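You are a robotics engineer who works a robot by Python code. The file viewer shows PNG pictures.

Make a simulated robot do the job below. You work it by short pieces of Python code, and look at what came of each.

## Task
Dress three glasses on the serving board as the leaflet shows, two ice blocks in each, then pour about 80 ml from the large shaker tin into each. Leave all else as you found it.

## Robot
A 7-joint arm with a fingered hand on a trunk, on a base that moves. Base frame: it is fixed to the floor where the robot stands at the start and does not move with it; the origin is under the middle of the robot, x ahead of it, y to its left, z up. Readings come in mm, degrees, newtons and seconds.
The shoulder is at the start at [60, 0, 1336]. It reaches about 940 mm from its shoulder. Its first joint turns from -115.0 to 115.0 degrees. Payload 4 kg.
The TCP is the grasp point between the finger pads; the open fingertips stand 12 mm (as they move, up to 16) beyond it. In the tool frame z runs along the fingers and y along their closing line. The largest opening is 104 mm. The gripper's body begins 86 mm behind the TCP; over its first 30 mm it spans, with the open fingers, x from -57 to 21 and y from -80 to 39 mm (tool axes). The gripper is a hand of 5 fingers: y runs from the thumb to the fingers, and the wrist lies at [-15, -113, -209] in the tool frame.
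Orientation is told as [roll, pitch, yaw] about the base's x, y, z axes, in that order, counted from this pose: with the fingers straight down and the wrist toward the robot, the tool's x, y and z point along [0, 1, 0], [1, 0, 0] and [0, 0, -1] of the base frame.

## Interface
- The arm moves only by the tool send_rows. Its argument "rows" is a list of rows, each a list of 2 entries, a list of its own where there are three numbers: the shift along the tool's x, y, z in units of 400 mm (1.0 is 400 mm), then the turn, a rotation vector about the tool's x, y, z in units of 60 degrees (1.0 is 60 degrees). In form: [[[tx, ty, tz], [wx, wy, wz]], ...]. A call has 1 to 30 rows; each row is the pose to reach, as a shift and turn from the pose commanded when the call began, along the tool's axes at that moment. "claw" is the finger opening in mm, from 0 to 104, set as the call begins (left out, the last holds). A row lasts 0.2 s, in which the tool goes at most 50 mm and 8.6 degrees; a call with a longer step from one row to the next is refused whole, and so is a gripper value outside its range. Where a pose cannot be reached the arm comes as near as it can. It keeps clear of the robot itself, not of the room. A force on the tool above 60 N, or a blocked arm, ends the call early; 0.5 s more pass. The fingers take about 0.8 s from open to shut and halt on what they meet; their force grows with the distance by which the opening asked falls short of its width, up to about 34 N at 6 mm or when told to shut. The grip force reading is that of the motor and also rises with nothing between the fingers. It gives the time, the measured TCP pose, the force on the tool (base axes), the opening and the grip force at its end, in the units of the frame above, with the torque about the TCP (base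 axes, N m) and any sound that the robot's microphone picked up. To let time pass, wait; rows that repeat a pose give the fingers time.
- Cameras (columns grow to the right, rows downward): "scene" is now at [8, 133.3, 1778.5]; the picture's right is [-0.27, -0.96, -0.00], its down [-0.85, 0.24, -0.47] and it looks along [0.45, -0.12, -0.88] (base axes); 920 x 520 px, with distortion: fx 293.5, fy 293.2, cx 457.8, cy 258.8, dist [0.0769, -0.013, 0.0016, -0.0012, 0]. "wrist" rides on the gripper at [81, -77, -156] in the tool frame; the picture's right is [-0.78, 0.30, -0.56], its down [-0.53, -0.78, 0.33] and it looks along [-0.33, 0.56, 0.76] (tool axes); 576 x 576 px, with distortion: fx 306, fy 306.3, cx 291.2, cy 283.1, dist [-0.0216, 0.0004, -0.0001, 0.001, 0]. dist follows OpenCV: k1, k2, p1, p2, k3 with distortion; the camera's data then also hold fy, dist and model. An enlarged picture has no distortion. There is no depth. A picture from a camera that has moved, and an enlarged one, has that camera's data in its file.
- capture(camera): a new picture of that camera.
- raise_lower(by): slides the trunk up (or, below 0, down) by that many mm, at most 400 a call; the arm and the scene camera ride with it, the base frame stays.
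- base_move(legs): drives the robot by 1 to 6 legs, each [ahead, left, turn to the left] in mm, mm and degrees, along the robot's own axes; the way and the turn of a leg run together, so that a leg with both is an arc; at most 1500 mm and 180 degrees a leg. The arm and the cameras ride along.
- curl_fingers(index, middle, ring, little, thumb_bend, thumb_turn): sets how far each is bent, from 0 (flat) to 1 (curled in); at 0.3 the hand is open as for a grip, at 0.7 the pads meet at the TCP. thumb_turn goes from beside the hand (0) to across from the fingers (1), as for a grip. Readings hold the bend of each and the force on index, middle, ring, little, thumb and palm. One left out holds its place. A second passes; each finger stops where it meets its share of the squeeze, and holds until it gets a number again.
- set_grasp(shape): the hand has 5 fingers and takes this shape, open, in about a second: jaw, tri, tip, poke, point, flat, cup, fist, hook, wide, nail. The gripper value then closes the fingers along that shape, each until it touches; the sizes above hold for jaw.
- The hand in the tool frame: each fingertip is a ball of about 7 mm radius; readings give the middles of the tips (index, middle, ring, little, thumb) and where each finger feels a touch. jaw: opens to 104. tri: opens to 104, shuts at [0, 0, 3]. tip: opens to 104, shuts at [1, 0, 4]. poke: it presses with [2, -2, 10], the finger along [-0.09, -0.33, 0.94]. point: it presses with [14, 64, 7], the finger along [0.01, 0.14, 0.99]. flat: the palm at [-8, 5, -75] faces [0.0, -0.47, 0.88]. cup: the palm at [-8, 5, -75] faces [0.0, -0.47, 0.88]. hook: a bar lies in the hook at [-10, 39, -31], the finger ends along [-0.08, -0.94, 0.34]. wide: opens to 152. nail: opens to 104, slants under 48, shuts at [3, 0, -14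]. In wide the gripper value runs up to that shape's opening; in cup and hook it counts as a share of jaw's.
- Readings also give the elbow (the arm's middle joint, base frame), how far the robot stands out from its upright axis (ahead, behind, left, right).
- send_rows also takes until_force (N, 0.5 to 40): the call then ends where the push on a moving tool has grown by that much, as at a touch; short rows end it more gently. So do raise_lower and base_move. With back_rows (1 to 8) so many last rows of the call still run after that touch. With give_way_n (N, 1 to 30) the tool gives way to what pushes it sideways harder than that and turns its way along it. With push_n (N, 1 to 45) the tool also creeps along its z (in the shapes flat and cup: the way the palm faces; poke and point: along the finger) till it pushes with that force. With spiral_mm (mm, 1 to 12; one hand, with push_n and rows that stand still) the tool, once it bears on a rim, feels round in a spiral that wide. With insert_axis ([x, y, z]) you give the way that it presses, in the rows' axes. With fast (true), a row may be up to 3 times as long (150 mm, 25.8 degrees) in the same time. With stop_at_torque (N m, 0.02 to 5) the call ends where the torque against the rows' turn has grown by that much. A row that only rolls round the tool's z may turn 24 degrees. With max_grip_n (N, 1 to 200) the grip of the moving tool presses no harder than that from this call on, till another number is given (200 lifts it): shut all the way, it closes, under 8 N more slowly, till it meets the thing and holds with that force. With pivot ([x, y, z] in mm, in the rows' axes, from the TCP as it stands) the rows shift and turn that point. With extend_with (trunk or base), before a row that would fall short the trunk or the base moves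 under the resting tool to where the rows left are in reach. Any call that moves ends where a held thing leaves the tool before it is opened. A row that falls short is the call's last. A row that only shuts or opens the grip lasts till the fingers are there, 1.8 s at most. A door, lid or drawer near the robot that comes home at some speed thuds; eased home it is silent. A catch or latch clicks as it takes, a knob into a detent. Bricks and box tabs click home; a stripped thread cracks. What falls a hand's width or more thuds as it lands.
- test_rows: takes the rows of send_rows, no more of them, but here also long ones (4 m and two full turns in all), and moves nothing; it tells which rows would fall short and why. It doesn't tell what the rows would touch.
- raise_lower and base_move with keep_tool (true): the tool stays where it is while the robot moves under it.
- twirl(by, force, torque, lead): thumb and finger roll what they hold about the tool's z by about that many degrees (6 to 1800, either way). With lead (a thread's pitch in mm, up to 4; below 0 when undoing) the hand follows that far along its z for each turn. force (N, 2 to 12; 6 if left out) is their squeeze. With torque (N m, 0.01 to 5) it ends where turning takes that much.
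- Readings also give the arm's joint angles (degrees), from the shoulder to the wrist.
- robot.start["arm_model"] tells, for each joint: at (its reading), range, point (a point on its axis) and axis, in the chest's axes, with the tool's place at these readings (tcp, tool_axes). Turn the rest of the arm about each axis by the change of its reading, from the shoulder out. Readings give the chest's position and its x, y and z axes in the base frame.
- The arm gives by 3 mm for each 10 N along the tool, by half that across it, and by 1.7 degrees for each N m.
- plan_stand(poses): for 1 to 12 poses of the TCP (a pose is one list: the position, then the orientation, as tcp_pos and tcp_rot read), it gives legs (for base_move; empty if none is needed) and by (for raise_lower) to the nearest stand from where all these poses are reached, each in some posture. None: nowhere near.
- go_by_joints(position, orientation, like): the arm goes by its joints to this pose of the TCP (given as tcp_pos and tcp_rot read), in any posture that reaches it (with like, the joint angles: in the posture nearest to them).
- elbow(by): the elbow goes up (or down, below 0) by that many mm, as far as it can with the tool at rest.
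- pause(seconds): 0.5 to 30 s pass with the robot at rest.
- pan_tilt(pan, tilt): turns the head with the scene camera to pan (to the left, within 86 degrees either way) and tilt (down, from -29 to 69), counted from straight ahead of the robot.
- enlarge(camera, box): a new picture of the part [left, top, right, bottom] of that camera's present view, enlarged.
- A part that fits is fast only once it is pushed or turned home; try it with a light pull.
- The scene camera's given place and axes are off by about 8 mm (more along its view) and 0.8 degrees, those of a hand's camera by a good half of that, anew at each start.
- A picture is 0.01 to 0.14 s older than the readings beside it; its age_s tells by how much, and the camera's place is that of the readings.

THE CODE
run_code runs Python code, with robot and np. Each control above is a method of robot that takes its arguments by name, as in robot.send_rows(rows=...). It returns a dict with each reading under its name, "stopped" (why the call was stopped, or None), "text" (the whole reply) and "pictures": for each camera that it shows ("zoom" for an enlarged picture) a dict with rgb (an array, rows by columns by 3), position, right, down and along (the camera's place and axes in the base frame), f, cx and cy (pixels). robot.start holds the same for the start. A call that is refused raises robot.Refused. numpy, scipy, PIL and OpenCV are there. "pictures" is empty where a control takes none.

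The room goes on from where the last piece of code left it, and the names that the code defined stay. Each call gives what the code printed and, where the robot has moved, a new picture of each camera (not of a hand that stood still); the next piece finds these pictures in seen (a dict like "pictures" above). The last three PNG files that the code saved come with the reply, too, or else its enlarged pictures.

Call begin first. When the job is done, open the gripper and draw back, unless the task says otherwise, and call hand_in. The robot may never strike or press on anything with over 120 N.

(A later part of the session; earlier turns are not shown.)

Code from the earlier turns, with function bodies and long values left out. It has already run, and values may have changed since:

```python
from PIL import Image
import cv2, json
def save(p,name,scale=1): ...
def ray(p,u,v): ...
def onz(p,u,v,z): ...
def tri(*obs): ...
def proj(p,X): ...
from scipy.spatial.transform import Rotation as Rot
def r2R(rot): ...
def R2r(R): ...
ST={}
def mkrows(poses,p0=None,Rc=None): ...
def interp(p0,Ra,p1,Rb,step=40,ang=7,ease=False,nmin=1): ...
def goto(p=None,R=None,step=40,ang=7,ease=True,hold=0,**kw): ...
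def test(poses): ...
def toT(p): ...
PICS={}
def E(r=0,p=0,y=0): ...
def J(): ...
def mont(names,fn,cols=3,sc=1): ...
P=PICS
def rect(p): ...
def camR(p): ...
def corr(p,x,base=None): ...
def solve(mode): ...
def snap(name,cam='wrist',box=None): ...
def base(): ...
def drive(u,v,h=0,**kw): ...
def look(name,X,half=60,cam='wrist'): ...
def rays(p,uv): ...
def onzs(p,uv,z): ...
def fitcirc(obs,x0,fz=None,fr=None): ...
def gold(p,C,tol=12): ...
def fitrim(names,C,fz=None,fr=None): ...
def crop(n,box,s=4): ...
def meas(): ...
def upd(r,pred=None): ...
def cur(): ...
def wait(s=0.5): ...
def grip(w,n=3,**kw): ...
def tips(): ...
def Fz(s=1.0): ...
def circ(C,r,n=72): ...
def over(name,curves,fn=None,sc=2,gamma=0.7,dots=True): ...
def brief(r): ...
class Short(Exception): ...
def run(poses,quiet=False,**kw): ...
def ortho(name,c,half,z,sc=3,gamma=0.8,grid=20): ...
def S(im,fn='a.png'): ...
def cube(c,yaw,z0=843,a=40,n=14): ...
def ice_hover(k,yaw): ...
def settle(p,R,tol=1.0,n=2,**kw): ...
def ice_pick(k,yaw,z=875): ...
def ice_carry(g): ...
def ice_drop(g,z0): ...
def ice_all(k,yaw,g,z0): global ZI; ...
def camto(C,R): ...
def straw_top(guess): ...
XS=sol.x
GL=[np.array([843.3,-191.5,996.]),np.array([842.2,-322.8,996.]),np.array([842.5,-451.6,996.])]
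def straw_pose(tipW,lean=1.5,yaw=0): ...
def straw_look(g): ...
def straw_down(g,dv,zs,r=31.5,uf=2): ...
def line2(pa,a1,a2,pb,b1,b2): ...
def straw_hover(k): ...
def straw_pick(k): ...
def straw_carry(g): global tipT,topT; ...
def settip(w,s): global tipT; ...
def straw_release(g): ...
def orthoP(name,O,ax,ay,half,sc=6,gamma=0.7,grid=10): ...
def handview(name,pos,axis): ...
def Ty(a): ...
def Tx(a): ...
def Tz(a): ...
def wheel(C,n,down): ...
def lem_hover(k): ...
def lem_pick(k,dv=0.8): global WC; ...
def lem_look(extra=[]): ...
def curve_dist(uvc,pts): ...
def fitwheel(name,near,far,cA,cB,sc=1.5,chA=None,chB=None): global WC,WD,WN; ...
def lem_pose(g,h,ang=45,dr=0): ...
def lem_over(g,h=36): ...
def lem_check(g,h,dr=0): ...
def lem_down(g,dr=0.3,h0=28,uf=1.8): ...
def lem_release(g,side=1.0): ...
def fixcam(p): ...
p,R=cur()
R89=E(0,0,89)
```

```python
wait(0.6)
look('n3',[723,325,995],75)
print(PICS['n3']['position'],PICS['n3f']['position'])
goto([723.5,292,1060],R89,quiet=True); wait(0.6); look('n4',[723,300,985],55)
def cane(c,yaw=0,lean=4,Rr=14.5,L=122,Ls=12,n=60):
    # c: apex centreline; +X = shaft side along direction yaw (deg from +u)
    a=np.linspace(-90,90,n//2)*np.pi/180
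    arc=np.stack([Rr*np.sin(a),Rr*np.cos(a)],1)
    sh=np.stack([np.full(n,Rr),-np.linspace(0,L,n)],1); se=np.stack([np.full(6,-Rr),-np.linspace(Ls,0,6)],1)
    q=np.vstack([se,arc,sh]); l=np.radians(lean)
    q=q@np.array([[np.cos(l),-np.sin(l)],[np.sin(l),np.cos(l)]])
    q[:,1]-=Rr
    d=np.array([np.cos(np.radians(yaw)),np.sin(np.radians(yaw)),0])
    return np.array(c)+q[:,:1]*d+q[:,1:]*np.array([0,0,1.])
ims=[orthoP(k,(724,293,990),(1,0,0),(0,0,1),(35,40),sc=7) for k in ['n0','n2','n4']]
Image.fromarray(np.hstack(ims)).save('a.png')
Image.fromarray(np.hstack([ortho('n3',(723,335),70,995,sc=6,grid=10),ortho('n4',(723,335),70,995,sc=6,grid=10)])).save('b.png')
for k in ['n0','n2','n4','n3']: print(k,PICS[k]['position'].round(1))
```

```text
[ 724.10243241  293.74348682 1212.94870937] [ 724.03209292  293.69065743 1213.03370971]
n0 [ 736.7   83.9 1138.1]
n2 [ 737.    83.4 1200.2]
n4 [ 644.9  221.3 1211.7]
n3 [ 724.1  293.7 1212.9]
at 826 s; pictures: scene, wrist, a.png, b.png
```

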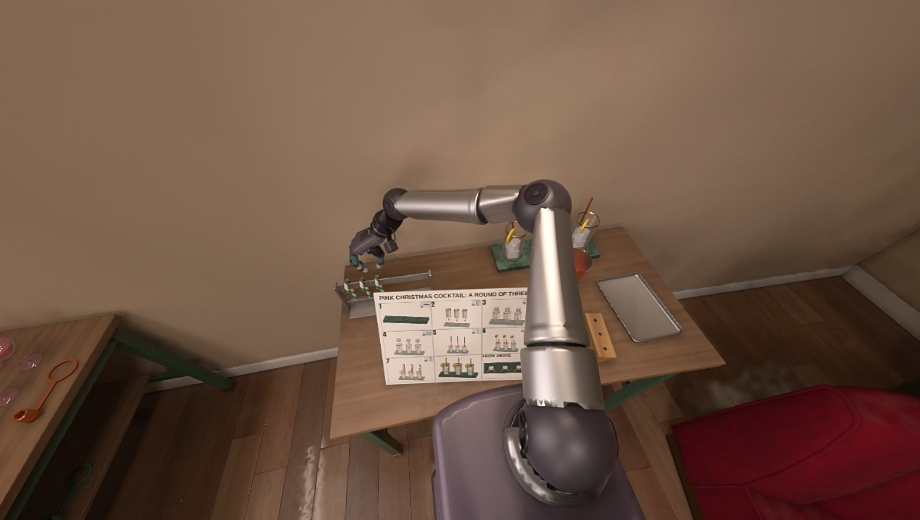

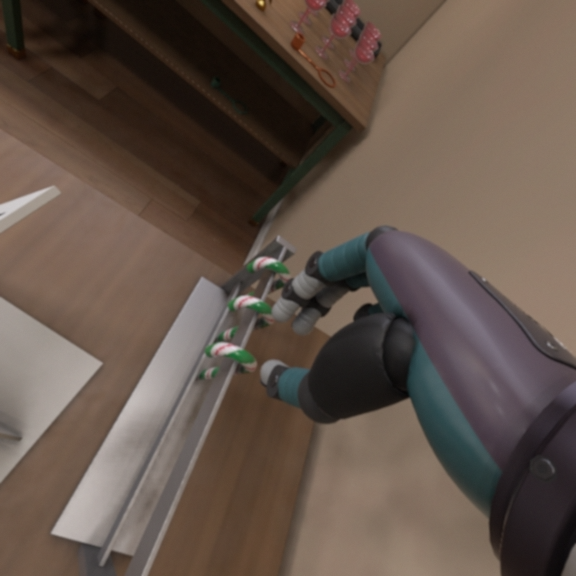

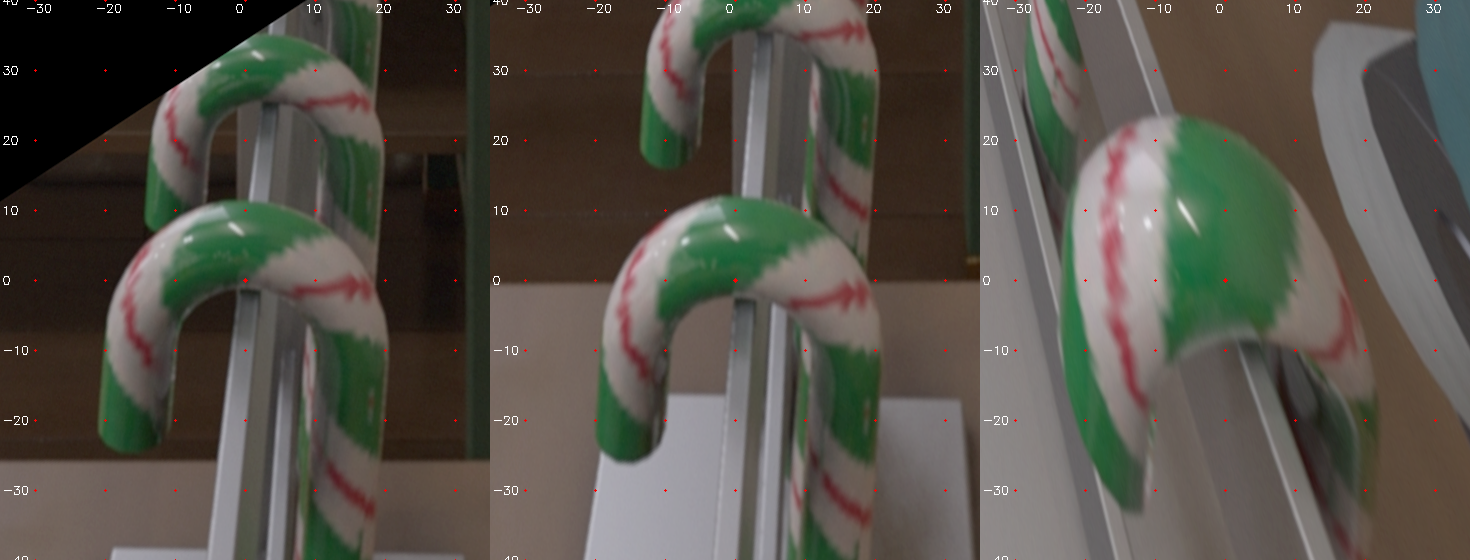

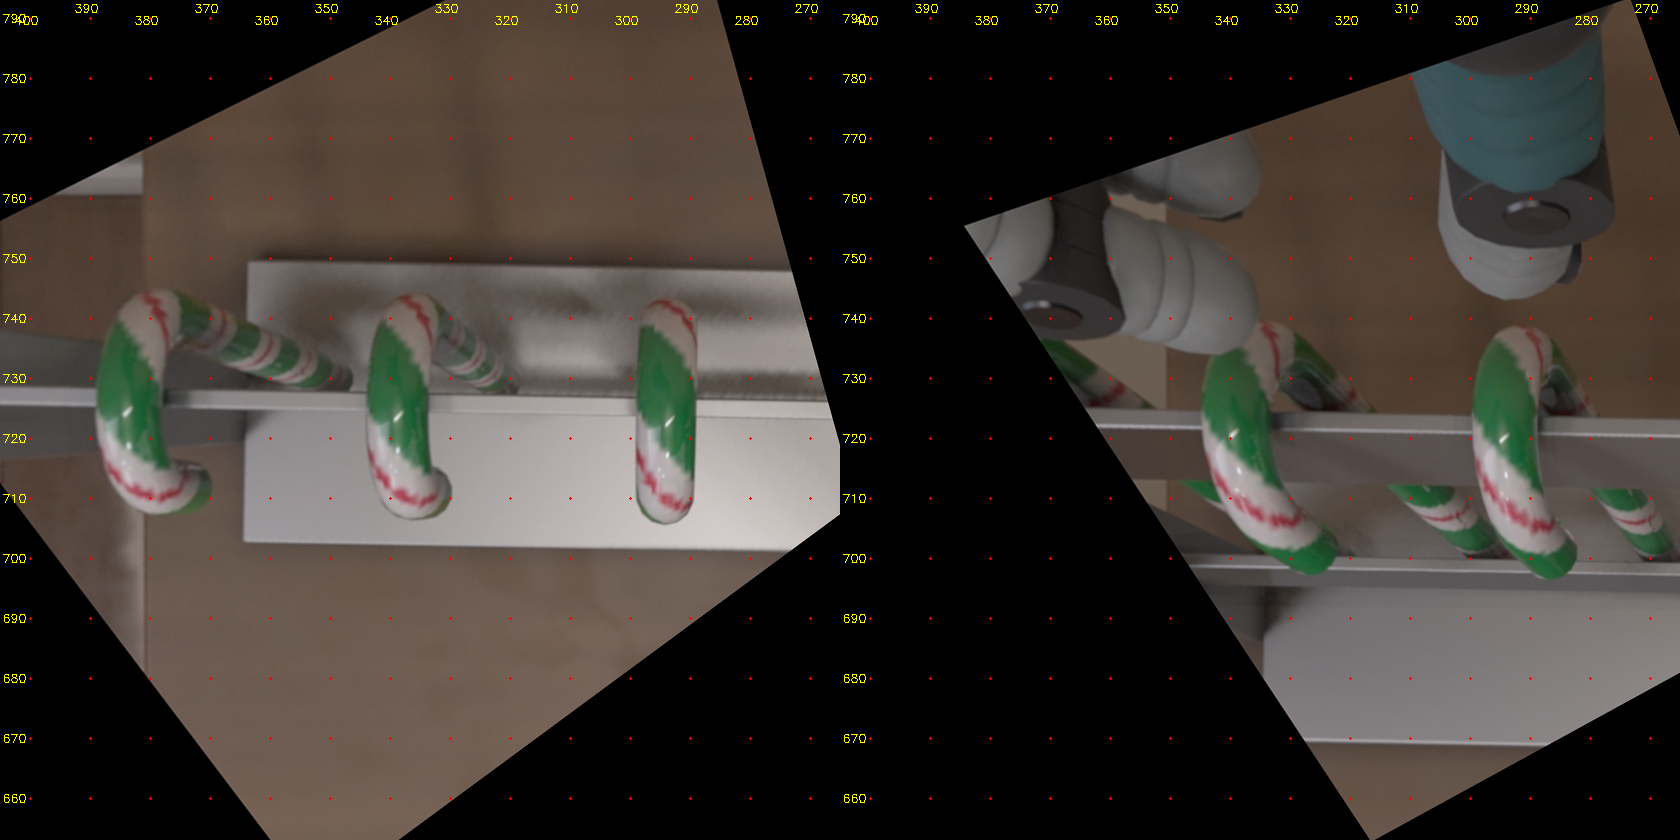

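```python
RC=R89@Tx(8)
print(R2r(RC), RC.round(2))
CV=[293.8,338.3,383.3]; CU=[724.5,725.2,726.0]
goto([CU[0],CV[0],1015],RC,quiet=True); settle(np.array([CU[0],CV[0],1015]),RC,tol=0.7); print(cur()[0],Fz(0.6))
r=goto([CU[0],CV[0],998.4],RC,step=4,until_force=2); print(cur()[0],Fz(0.6)); print(tips().round(1)); print(r['finger forces'])
look('n5',[724.5,294,995],40)
Image.fromarray(over('n5',[cane([CU[0],CV[0],994.7],-1),tips()],sc=1.6)).save('a.png')
```

```text
[-0.  8. 89.] [[-1.    0.02 -0.  ]
 [ 0.02  0.99 -0.14]
 [ 0.   -0.14 -0.99]]
[ 724.60479551  293.72626417 1014.46      ] (array([0.08, 0.08, 0.32]), array([0.  , 0.  , 0.04]))
pos [725.4 294.3 999.9] rot [-0.1  8.  89.3] F [-0.2  1.  -0.2] w 26.2 ff 0.1 STOP stopped in row 6: the force on the tool changed by as much as was asked; the commanded pose now lies on the ro ['touch: [[2.7, 18.9, 5.8], -, -, -, -]']
[725.37787799 294.33182656 999.9       ] (array([-0.58,  0.14, -0.05]), array([0.013, 0.005, 0.03 ]))
[[ 717.1  311.6  993.8]
 [ 733.   312.8  993.2]
 [ 750.1  294.7 1054.5]
 [ 761.   294.5 1062.6]
 [ 725.4  273.9  999.6]]
[0.3, 0.0, 0.1, 0.1, 0.0, 0.0]
at 831 s; pictures: scene, wrist, a.png
```

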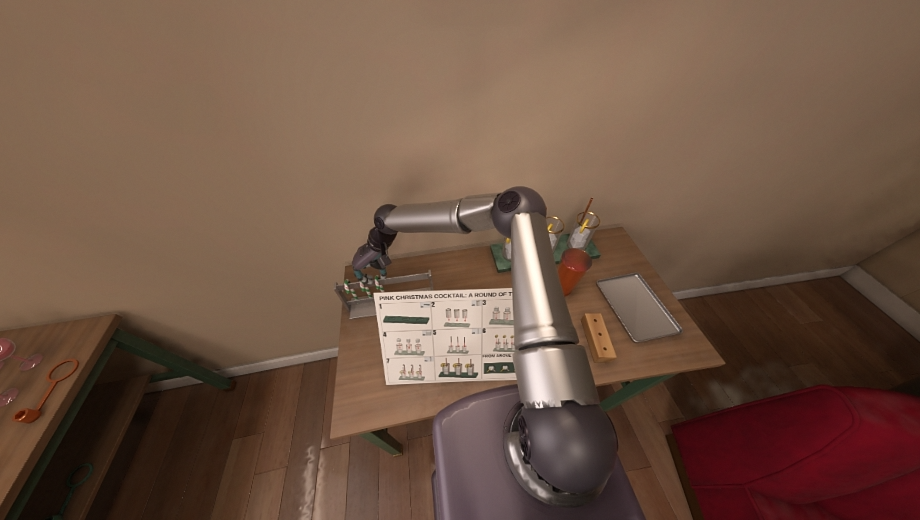

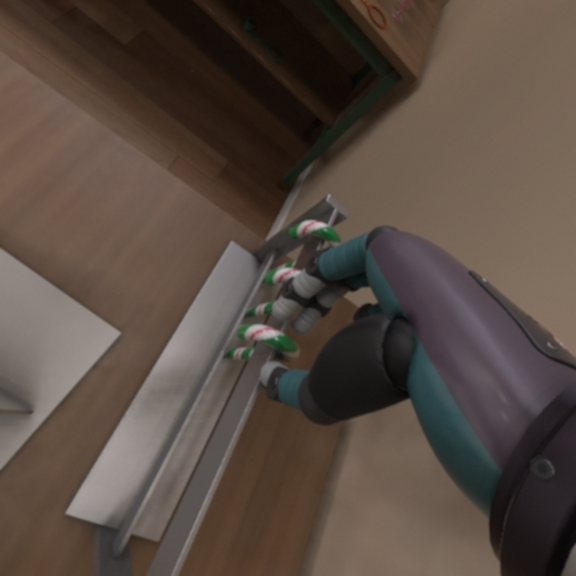

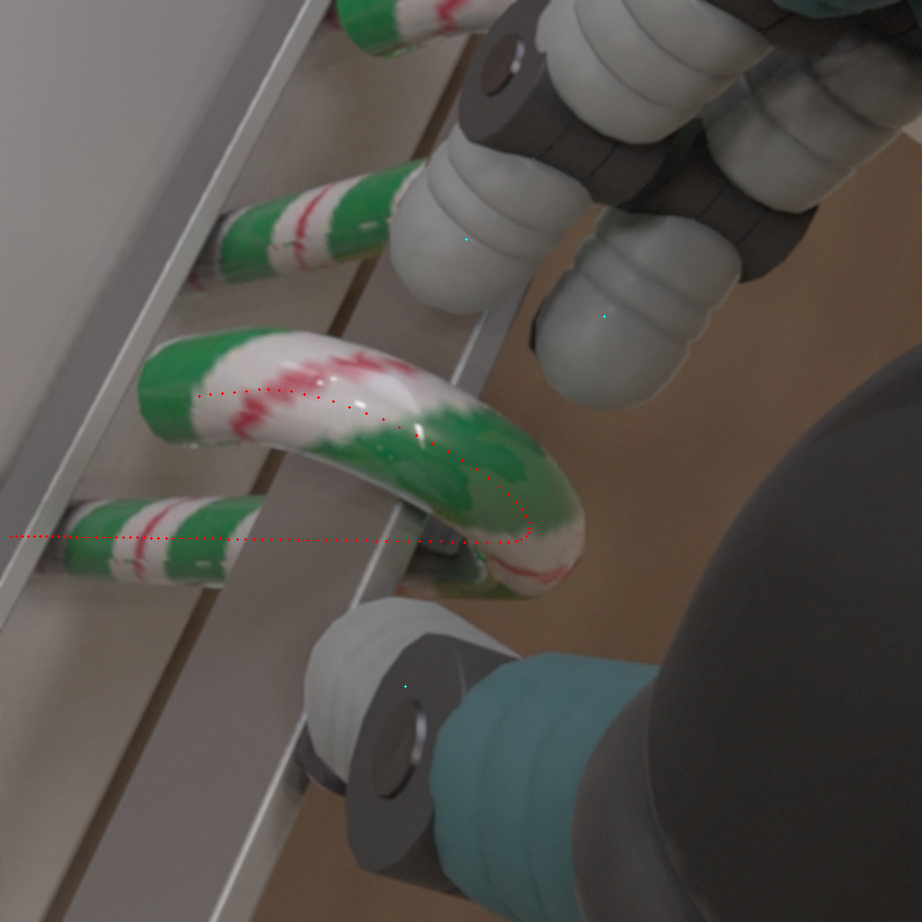

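```python
run([(np.array([724.5,293.8,998.5]),RC)]*2); print(cur()[0],Fz(0.5),ST['finger forces'])
r=grip(0,4,max_grip_n=5); print(Fz(0.6)); print(tips().round(1)); print(ST['finger forces'],ST.get('touch'))
look('n5',[724.5,294,995],40)
Image.fromarray(over('n5',[cane([CU[0],CV[0],994.7],-1),tips()],sc=1.6)).save('a.png')
```

```text
pos [724.1 293.2 998.7] rot [-0.   8.  88.9] F [-0.1  1.6  1.8] w 23.3 ff 0.0  ['touch: [-, -, -, -, [2.2, -24.6, 11.9]]']
[724.10245649 293.16352043 998.68      ] (array([0.29, 0.18, 1.43]), array([0.004, 0.009, 0.03 ])) [0.0, 0.1, 0.2, 0.0, 0.5, 0.0]
pos [724.  293.6 999.1] rot [-0.1  8.1 88.8] F [-0.5 -1.3  4.8] w 1.1 ff 5.3  ['mean force: [0.38, -1.21, 4.2]', 'touch: [[7.9, 2.0, 5.8], [-7.1, 2.2, 5.7], -, -, [0.0, -12.2, 7.6]]']
   tips [[9.0, 7.1, 4.0], [-8.3, 5.8, 4.4], [-24.4, -7.2, -61.1], [-36.3, -7.5, -67.3], [0.4, -14.0, 4.0]] ff [2.3, 3.2, 0.0, 0.1, 10.3, 0.0]
(array([ 0.25, -1.68,  5.68]), array([-0.113,  0.018,  0.   ]))
[[ 716.   299.7  993.2]
 [ 732.4  298.6  994. ]
 [ 749.2  295.7 1062.9]
 [ 759.5  296.8 1068.8]
 [ 723.3  279.2  997.1]]
[2.3, 3.3, 0.0, 0.0, 10.2, 0.1] [[8.3, 2.2, 5.9], [-7.7, 0.7, 6.3], None, None, [0.9, -11.9, 8.1]]
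at 834 s; pictures: scene, wrist, a.png
```

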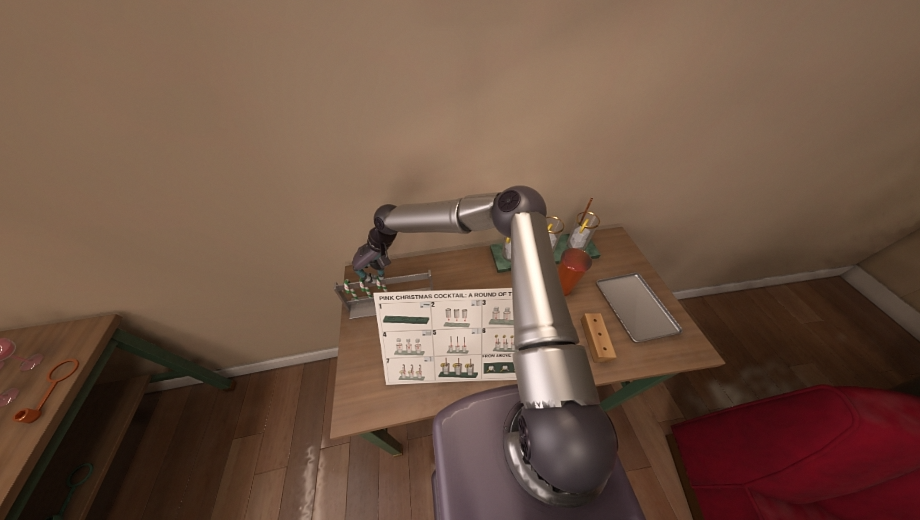

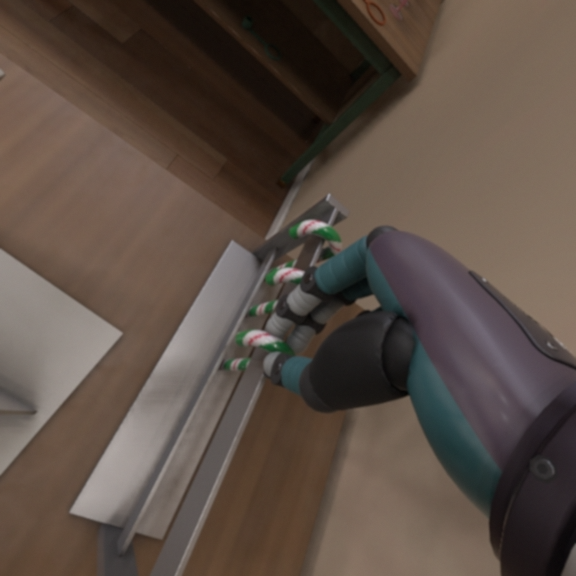

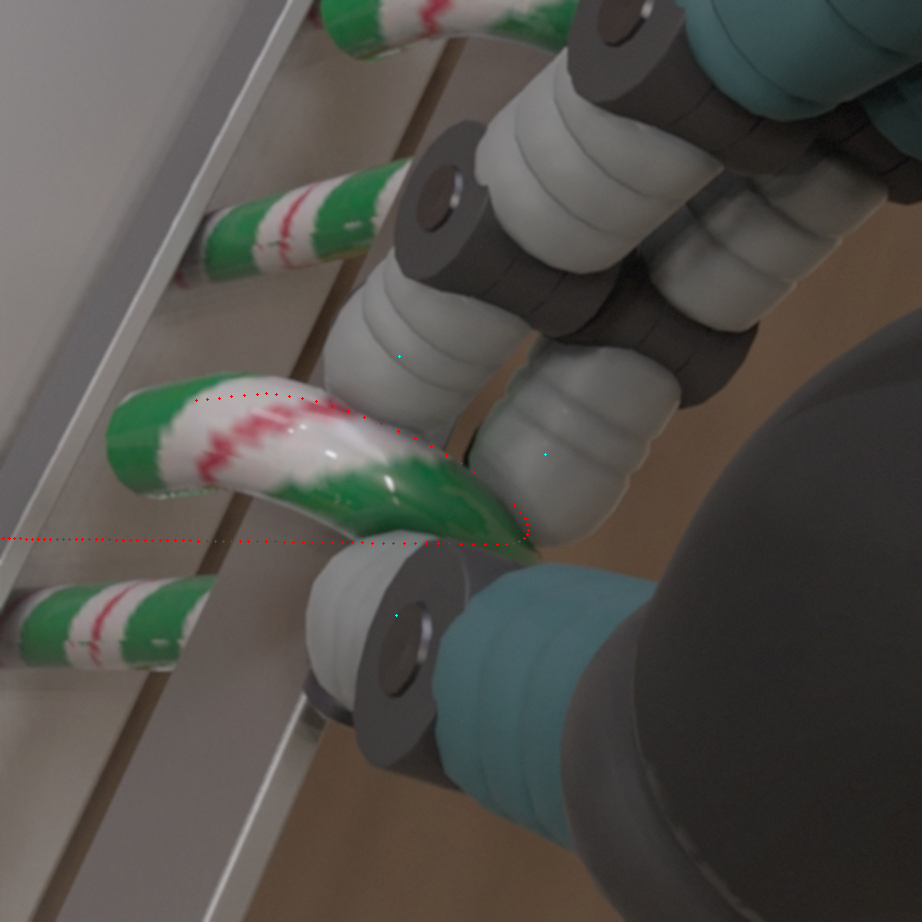

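```python
p,R=cur()
goto([724.3,293.5,1007],RC,step=3,hold=1); print(Fz(0.6)); print(ST['fingertips'],ST['finger forces'],ST.get('touch'))
snap('n6','wrist',[200,290,340,430]); 
wait(2); print(ST['fingertips'],ST['finger forces'],ST.get('touch')); snap('n7','wrist',[200,290,340,430])
Image.fromarray(np.hstack([over('n6',[tips()],sc=1.3),over('n7',[tips()],sc=1.3)])).save('a.png')
```

```text
pos [ 724.   293.1 1006.2] rot [-0.   8.  88.9] F [ 0.5 -1.3 -0.4] w 0.4 ff 5.4  ['touch: [[8.3, 3.2, 5.8], [-6.5, 1.0, 6.1], -, -, [0.1, -8.0, 5.4]]']
(array([ 0.22, -0.12, -0.12]), array([-0.013, -0.005, -0.01 ]))
[[9.1, 6.9, 3.3], [-8.3, 5.8, 4.4], [-25.1, -4.9, -64.5], [-35.5, -5.9, -69.5], [0.4, -12.4, 4.3]] [2.6, 4.1, 0.1, 0.0, 6.6, 0.0] [[8.3, 2.2, 6.6], [-7.1, 1.3, 5.6], None, None, [0.3, -7.1, 5.1]]
[[9.1, 6.9, 3.3], [-8.3, 5.8, 4.4], [-25.1, -4.9, -64.5], [-35.5, -5.9, -69.5], [0.4, -12.4, 4.3]] [2.6, 4.0, 0.0, 0.0, 6.6, 0.0] [[8.5, 1.7, 6.2], [-6.7, 1.1, 6.1], None, None, [-0.3, -7.9, 5.2]]
at 838 s; pictures: scene, wrist, a.png
```

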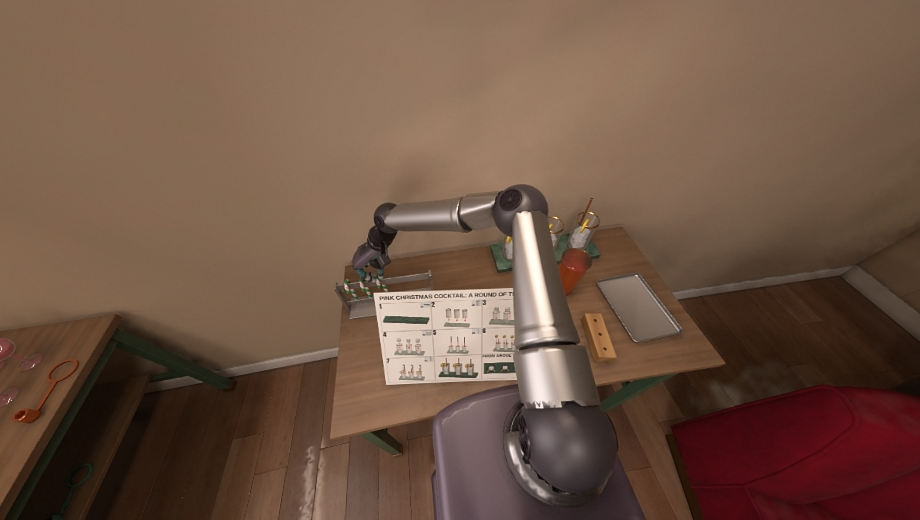

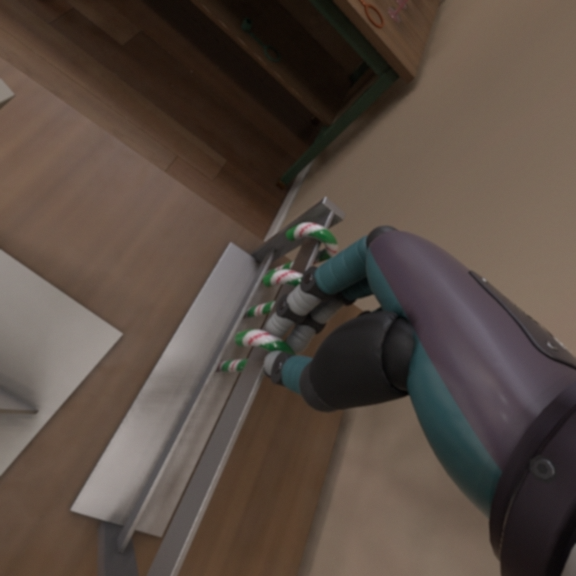

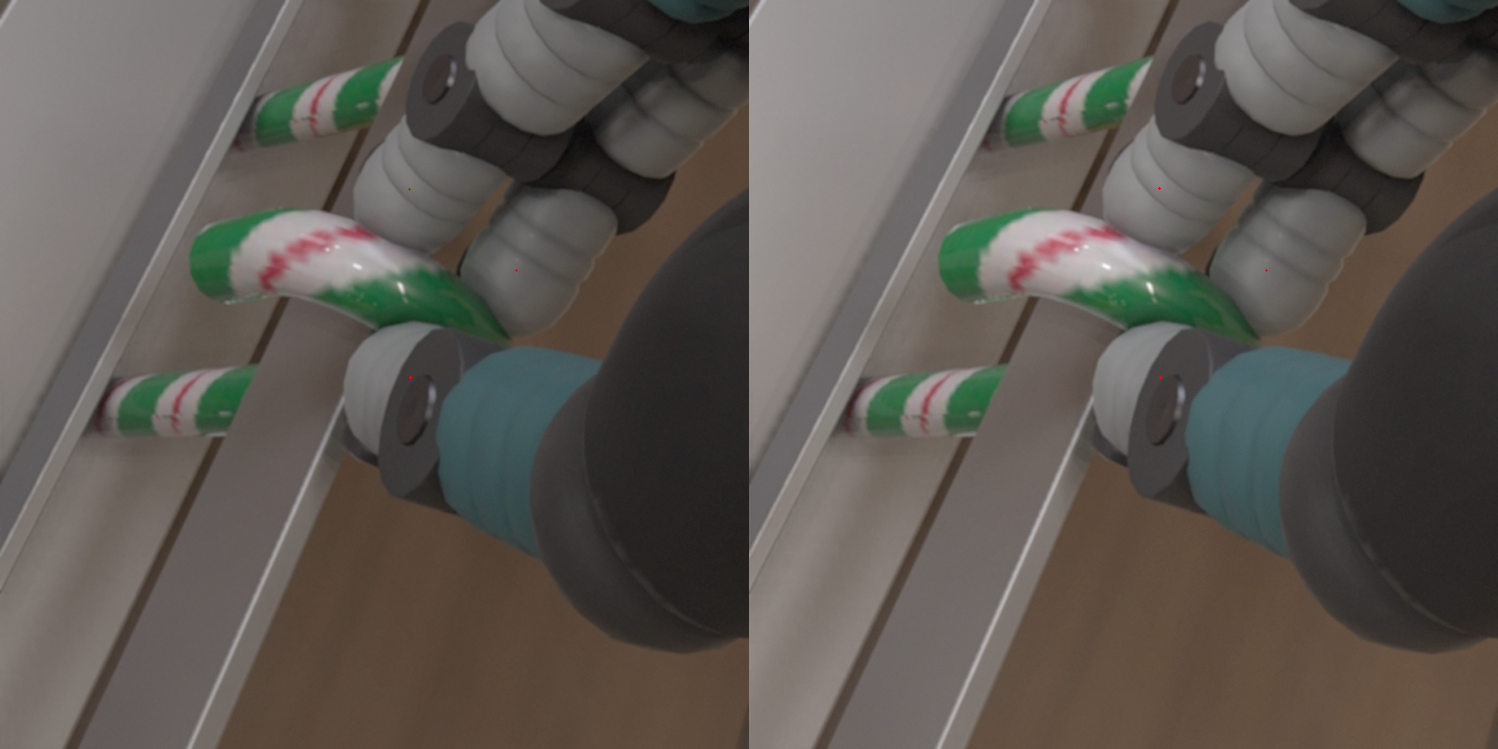

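```python
goto([727,293.5,1035],RC,step=8,quiet=True); print(ST['finger forces'])
goto([745,285,1165],RC,step=20,quiet=True); wait(0.6); print(ST['fingertips'],ST['finger forces'],ST.get('touch')); J()
p,R=cur()
look('n8',p+[5,0,-55],90); look('n8s',p+[5,0,-55],90,'scene'); P['n8s']=corr(P['n8s'],XS)
cc=cane(p+[0,-4.3,-5],-1)
Image.fromarray(np.hstack([over('n8',[cc],sc=1.3),cv2.resize(over('n8s',[cc],sc=1.44),(1325,749))])).save('a.png')
```

```text
[2.6, 3.9, 0.1, 0.1, 6.6, 0.0]
[[7.6, 6.4, 4.2], [-8.8, 6.0, 4.0], [-25.1, -4.9, -64.5], [-35.5, -5.9, -69.5], [0.4, -12.4, 4.3]] [2.5, 3.7, 0.1, 0.0, 6.4, 0.1] [[8.0, 2.2, 6.0], [-8.4, 2.1, 6.2], None, None, [-1.0, -7.4, 5.2]]
joints [6.9, 65.4, 65.3, 63.6, -35.2, 60.3, -48.0] elbow [ 528.  -58. 1441.] trunk [-877.0, 113.0]
at 843 s; pictures: scene, wrist
```

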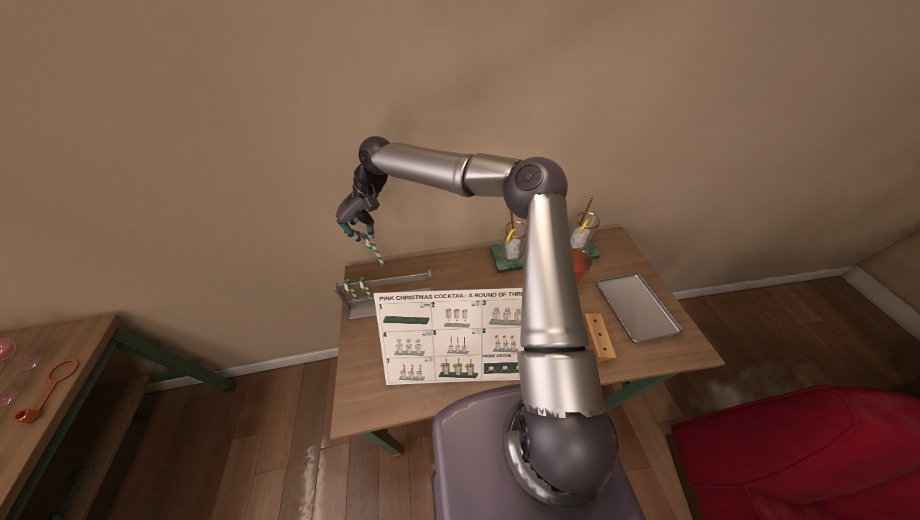

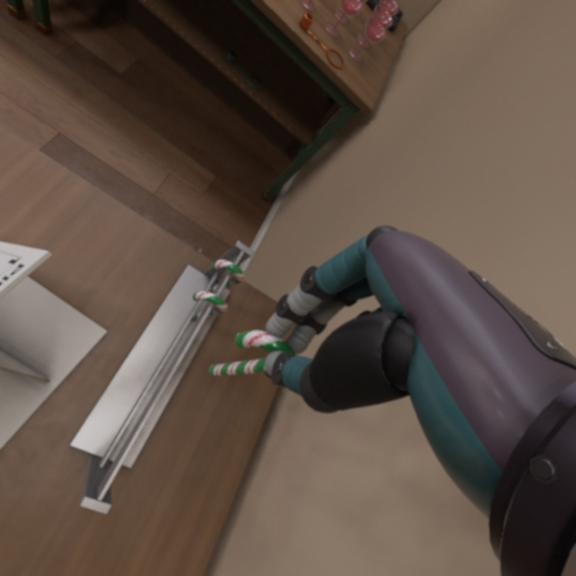

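```python
Image.fromarray(over('n8',[cc],sc=1.3)).save('a.png')
Image.fromarray(over('n8s',[cc],sc=1.3)).save('b.png')
```

```text
at 843 s; pictures: a.png, b.png
```

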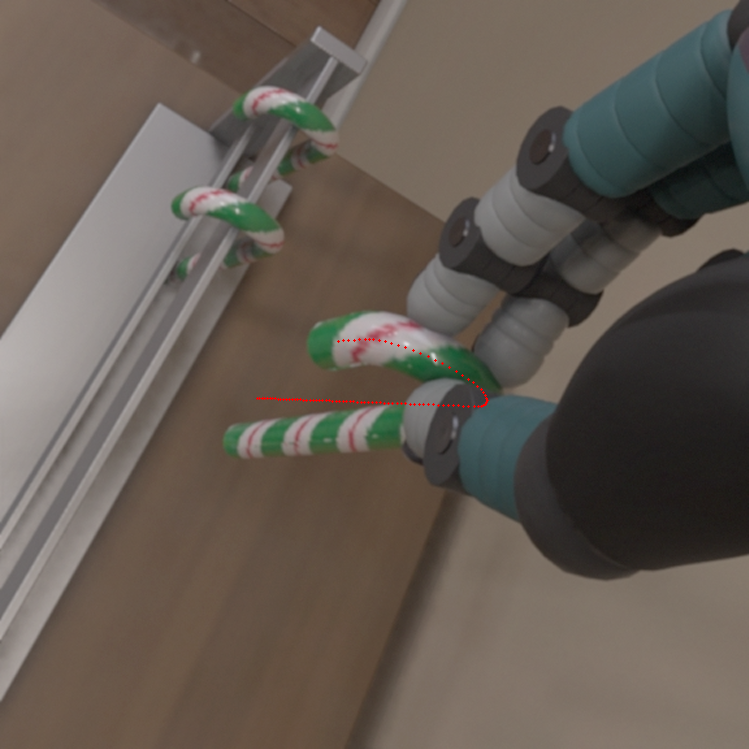

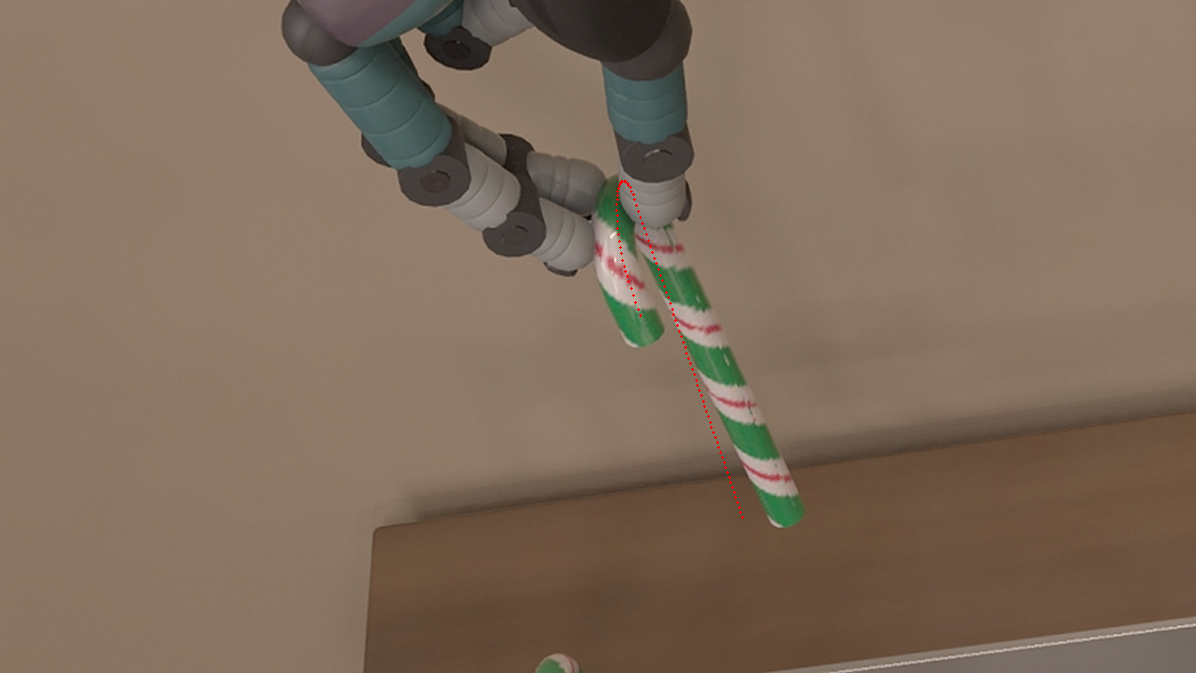

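```python
from scipy.optimize import least_squares
def cane0(L=122,Ls=12,Rr=15):
    return cane([0,0,0],0,0,Rr,L,Ls,n=160)
def seg_d(uv,q):
    a=uv[:-1];b=uv[1:];d=b-a;t=np.clip(((q-a)*d).sum(1)/np.maximum((d*d).sum(1),1e-9),0,1)
    e=q-(a+t[:,None]*d);k=np.argmin((e*e).sum(1));return (e[k,0]*d[k,1]-e[k,1]*d[k,0])/max(np.linalg.norm(d[k]),1e-6)
def fitcane(obs,c0,R0,sc=1.3,freeL=True,prior=0.3,L0=122,Ls0=12):
    def model(x): return c0+x[:3]+cane0(x[6],x[7])@(Rot.from_rotvec(x[3:6],degrees=True).as_matrix()@R0).T
    def res(x):
        M=model(x);r=[]
        for name,end,send,shp,arcp in obs:
            p=P[name];uv=(proj(p,M)+0.5)*sc-0.5;k=np.linalg.norm(M[60]-p['position'])/p['f']/sc
            if end is not None: r+=list((uv[-1]-end)*k)
            if send is not None: r+=list((uv[0]-send)*k)
            r+=[seg_d(uv[86:],np.array(q,float))*k for q in shp]+[seg_d(uv[:70],np.array(q,float))*k for q in arcp]
        r+=list(prior*x[:3])+[(x[6]-L0)*(0.05 if freeL else 5),(x[7]-Ls0)*(0.1 if freeL else 5)]+list(0.02*x[3:6])
        return r
    s=least_squares(res,[0,0,0,0,0,0,L0,Ls0]);x=s.x
    print('x',x.round(1),'res',np.round(s.fun,1))
    return c0+x[:3],Rot.from_rotvec(x[3:6],degrees=True).as_matrix()@R0,x[6],x[7],model(x)
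p,R=cur()
c,Rc,L,Ls,M=fitcane([('n8',(238,441),(325,346),[(300,435),(360,430),(398,426)],[(370,340),(420,349),(460,367)]),
 ('n8s',(785,513),(645,333),[(735,400),(690,300),(665,243)],[(620,275),(613,225)])],p+[0,-3.5,-5],np.eye(3))
print('apex in tool',(R.T@(c-p)).round(1),'end in tool',(R.T@(M[-1]-p)).round(1)); print((R.T@Rc).round(3))
Image.fromarray(over('n8',[M],sc=1.3)).save('a.png')
Image.fromarray(over('n8s',[M],sc=1.3)).save('b.png')
```

```text
x [  2.4  -0.1  -0.8  -4.7   3.6  -7.1 124.5  17.9] res [ 0.5 -0.9  0.4 -0.2  0.6  0.5  0.3 -0.8 -0.5  0.4  0.8 -0.1  0.8 -0.2 -0.4 -0.4 -0.2  0.4 -0.2  0.7 -0.  -0.3  0.1  0.6 -0.1  0.1 -0.1]
apex in tool [-2.4 -2.7  6.3] end in tool [ -8.6   4.4 146.3]
[[-0.992 -0.106 -0.063]
 [-0.102  0.993 -0.062]
 [ 0.069 -0.055 -0.996]]
at 843 s; pictures: a.png, b.png
```

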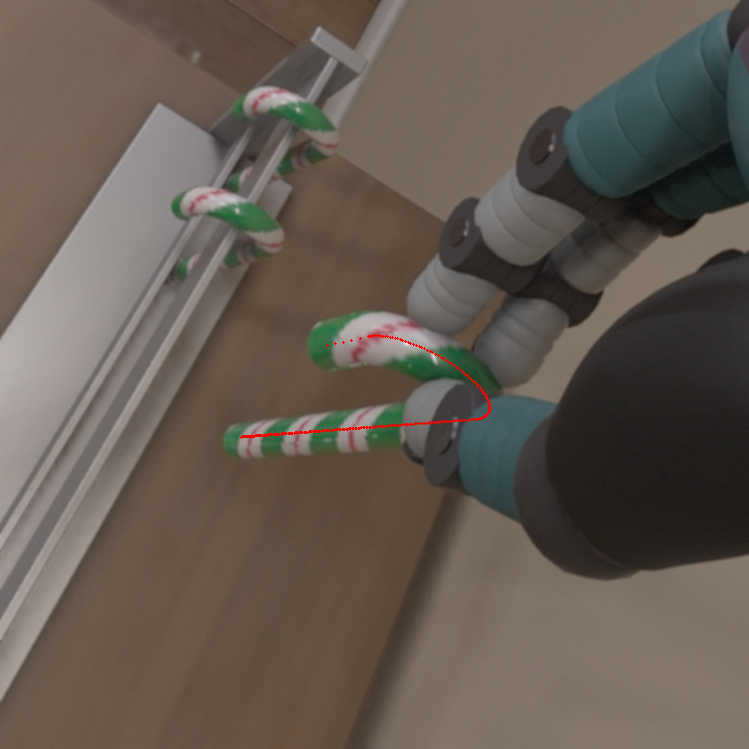

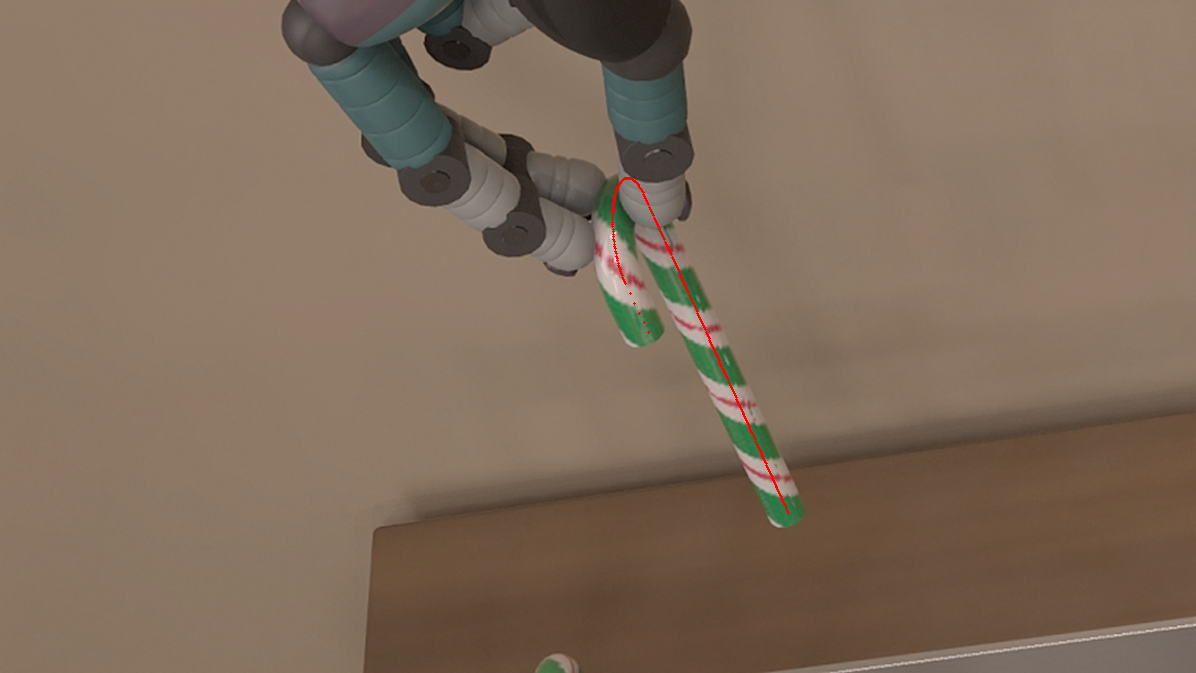

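```python
AT=np.array([-1.8,-2.8,6.0]); RcT=R.T@Rc   # apex in tool, cane axes in tool
OUT=np.array([-.7071,-.7071,0])
def canepose(G,out=0,zap=1005.5,lean=3.0,side=2.0,AT=None,RcT=None):
    Rd=Rot.from_euler('z',-135,degrees=True).as_matrix()@Rot.from_euler('y',lean,degrees=True).as_matrix()
    Rt=Rd@RcT.T@Tx(side)
    ap=np.array([G[0],G[1],zap])+OUT*(37.5+out)
    return ap-Rt@AT,Rt
def heldcane(L=122,Ls=12):
    p,R=cur(); return p+(AT+cane0(L,Ls)@RcT.T)@R.T
print(GL)
pt,Rt=canepose(GL[2],14,1190,AT=AT,RcT=RcT); print(pt,R2r(Rt))
way=[(np.array([760,100,1195.]),E(0,4,60)),(np.array([780,-150,1195.]),E(0,4,10)),(pt,Rt),canepose(GL[2],0,AT=AT,RcT=RcT)]
print(test(way)[:300])
```

```text
[array([ 845.8, -191.6,  998. ]), array([ 844.5, -323.6,  998. ]), array([ 843.8, -452.6,  998. ])]
[ 811.14852699 -489.66112916 1195.70037966] [ -0.62333411   5.22236167 -38.96433355]
every row is in reach
fingertips at the last pose, as now bent (base frame): [[955.0, -91.0, 1004.0], [949.0, -107.0, 1004.0], [941.0, -121.0, 1073.0], [937.0, -131.0, 1078.0], [933.0, -94.0, 1006.0]]
at 843 s; pictures: scene, wrist
```

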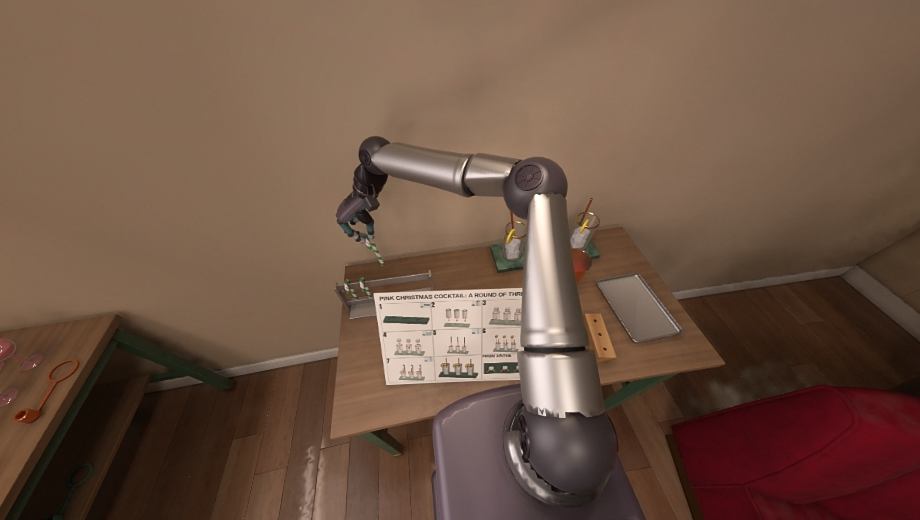

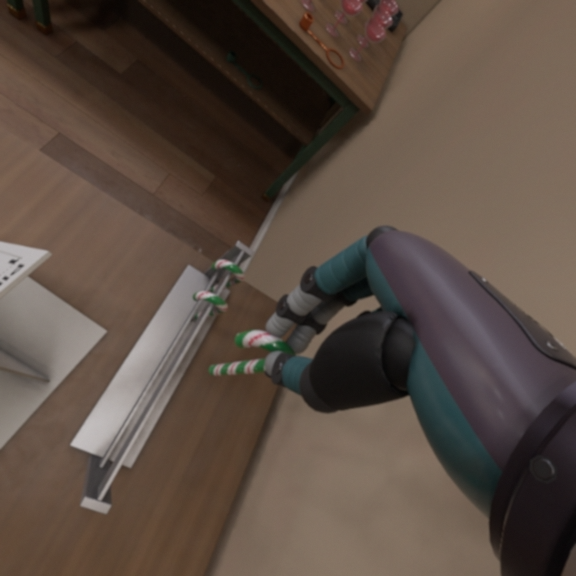

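```python
for q,Q in way[:3]:
    goto(q,Q,step=30,ang=6,quiet=True); print(ST['finger forces'])
J()
pt,Rt=canepose(GL[2],16,1120,AT=AT,RcT=RcT); goto(pt,Rt,step=15,quiet=True); wait(0.6); print(ST['finger forces'],Fz(0.5))
look('m0',GL[2]+[-15,-15,0],75); look('m0s',GL[2]+[-15,-15,30],110,'scene'); P['m0s']=corr(P['m0s'],XS)
import inspect; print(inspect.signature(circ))
def rimc(G,r=37.5,z=997): 
    a=np.linspace(0,2*np.pi,90); return np.stack([G[0]+r*np.cos(a),G[1]+r*np.sin(a),np.full(90,z)],1)
Image.fromarray(over('m0',[heldcane(),rimc(GL[2])],sc=1.5)).save('a.png')
Image.fromarray(over('m0s',[heldcane(),rimc(GL[2])],sc=1.3)).save('b.png')
```

```text
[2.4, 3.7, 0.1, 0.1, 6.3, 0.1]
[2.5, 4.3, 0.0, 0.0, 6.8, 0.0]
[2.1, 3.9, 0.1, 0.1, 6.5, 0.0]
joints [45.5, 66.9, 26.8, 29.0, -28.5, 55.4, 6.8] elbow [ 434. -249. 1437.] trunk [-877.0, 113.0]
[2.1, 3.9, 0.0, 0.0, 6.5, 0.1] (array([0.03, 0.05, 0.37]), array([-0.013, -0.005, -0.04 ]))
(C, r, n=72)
at 857 s; pictures: scene, wrist, a.png, b.png
```

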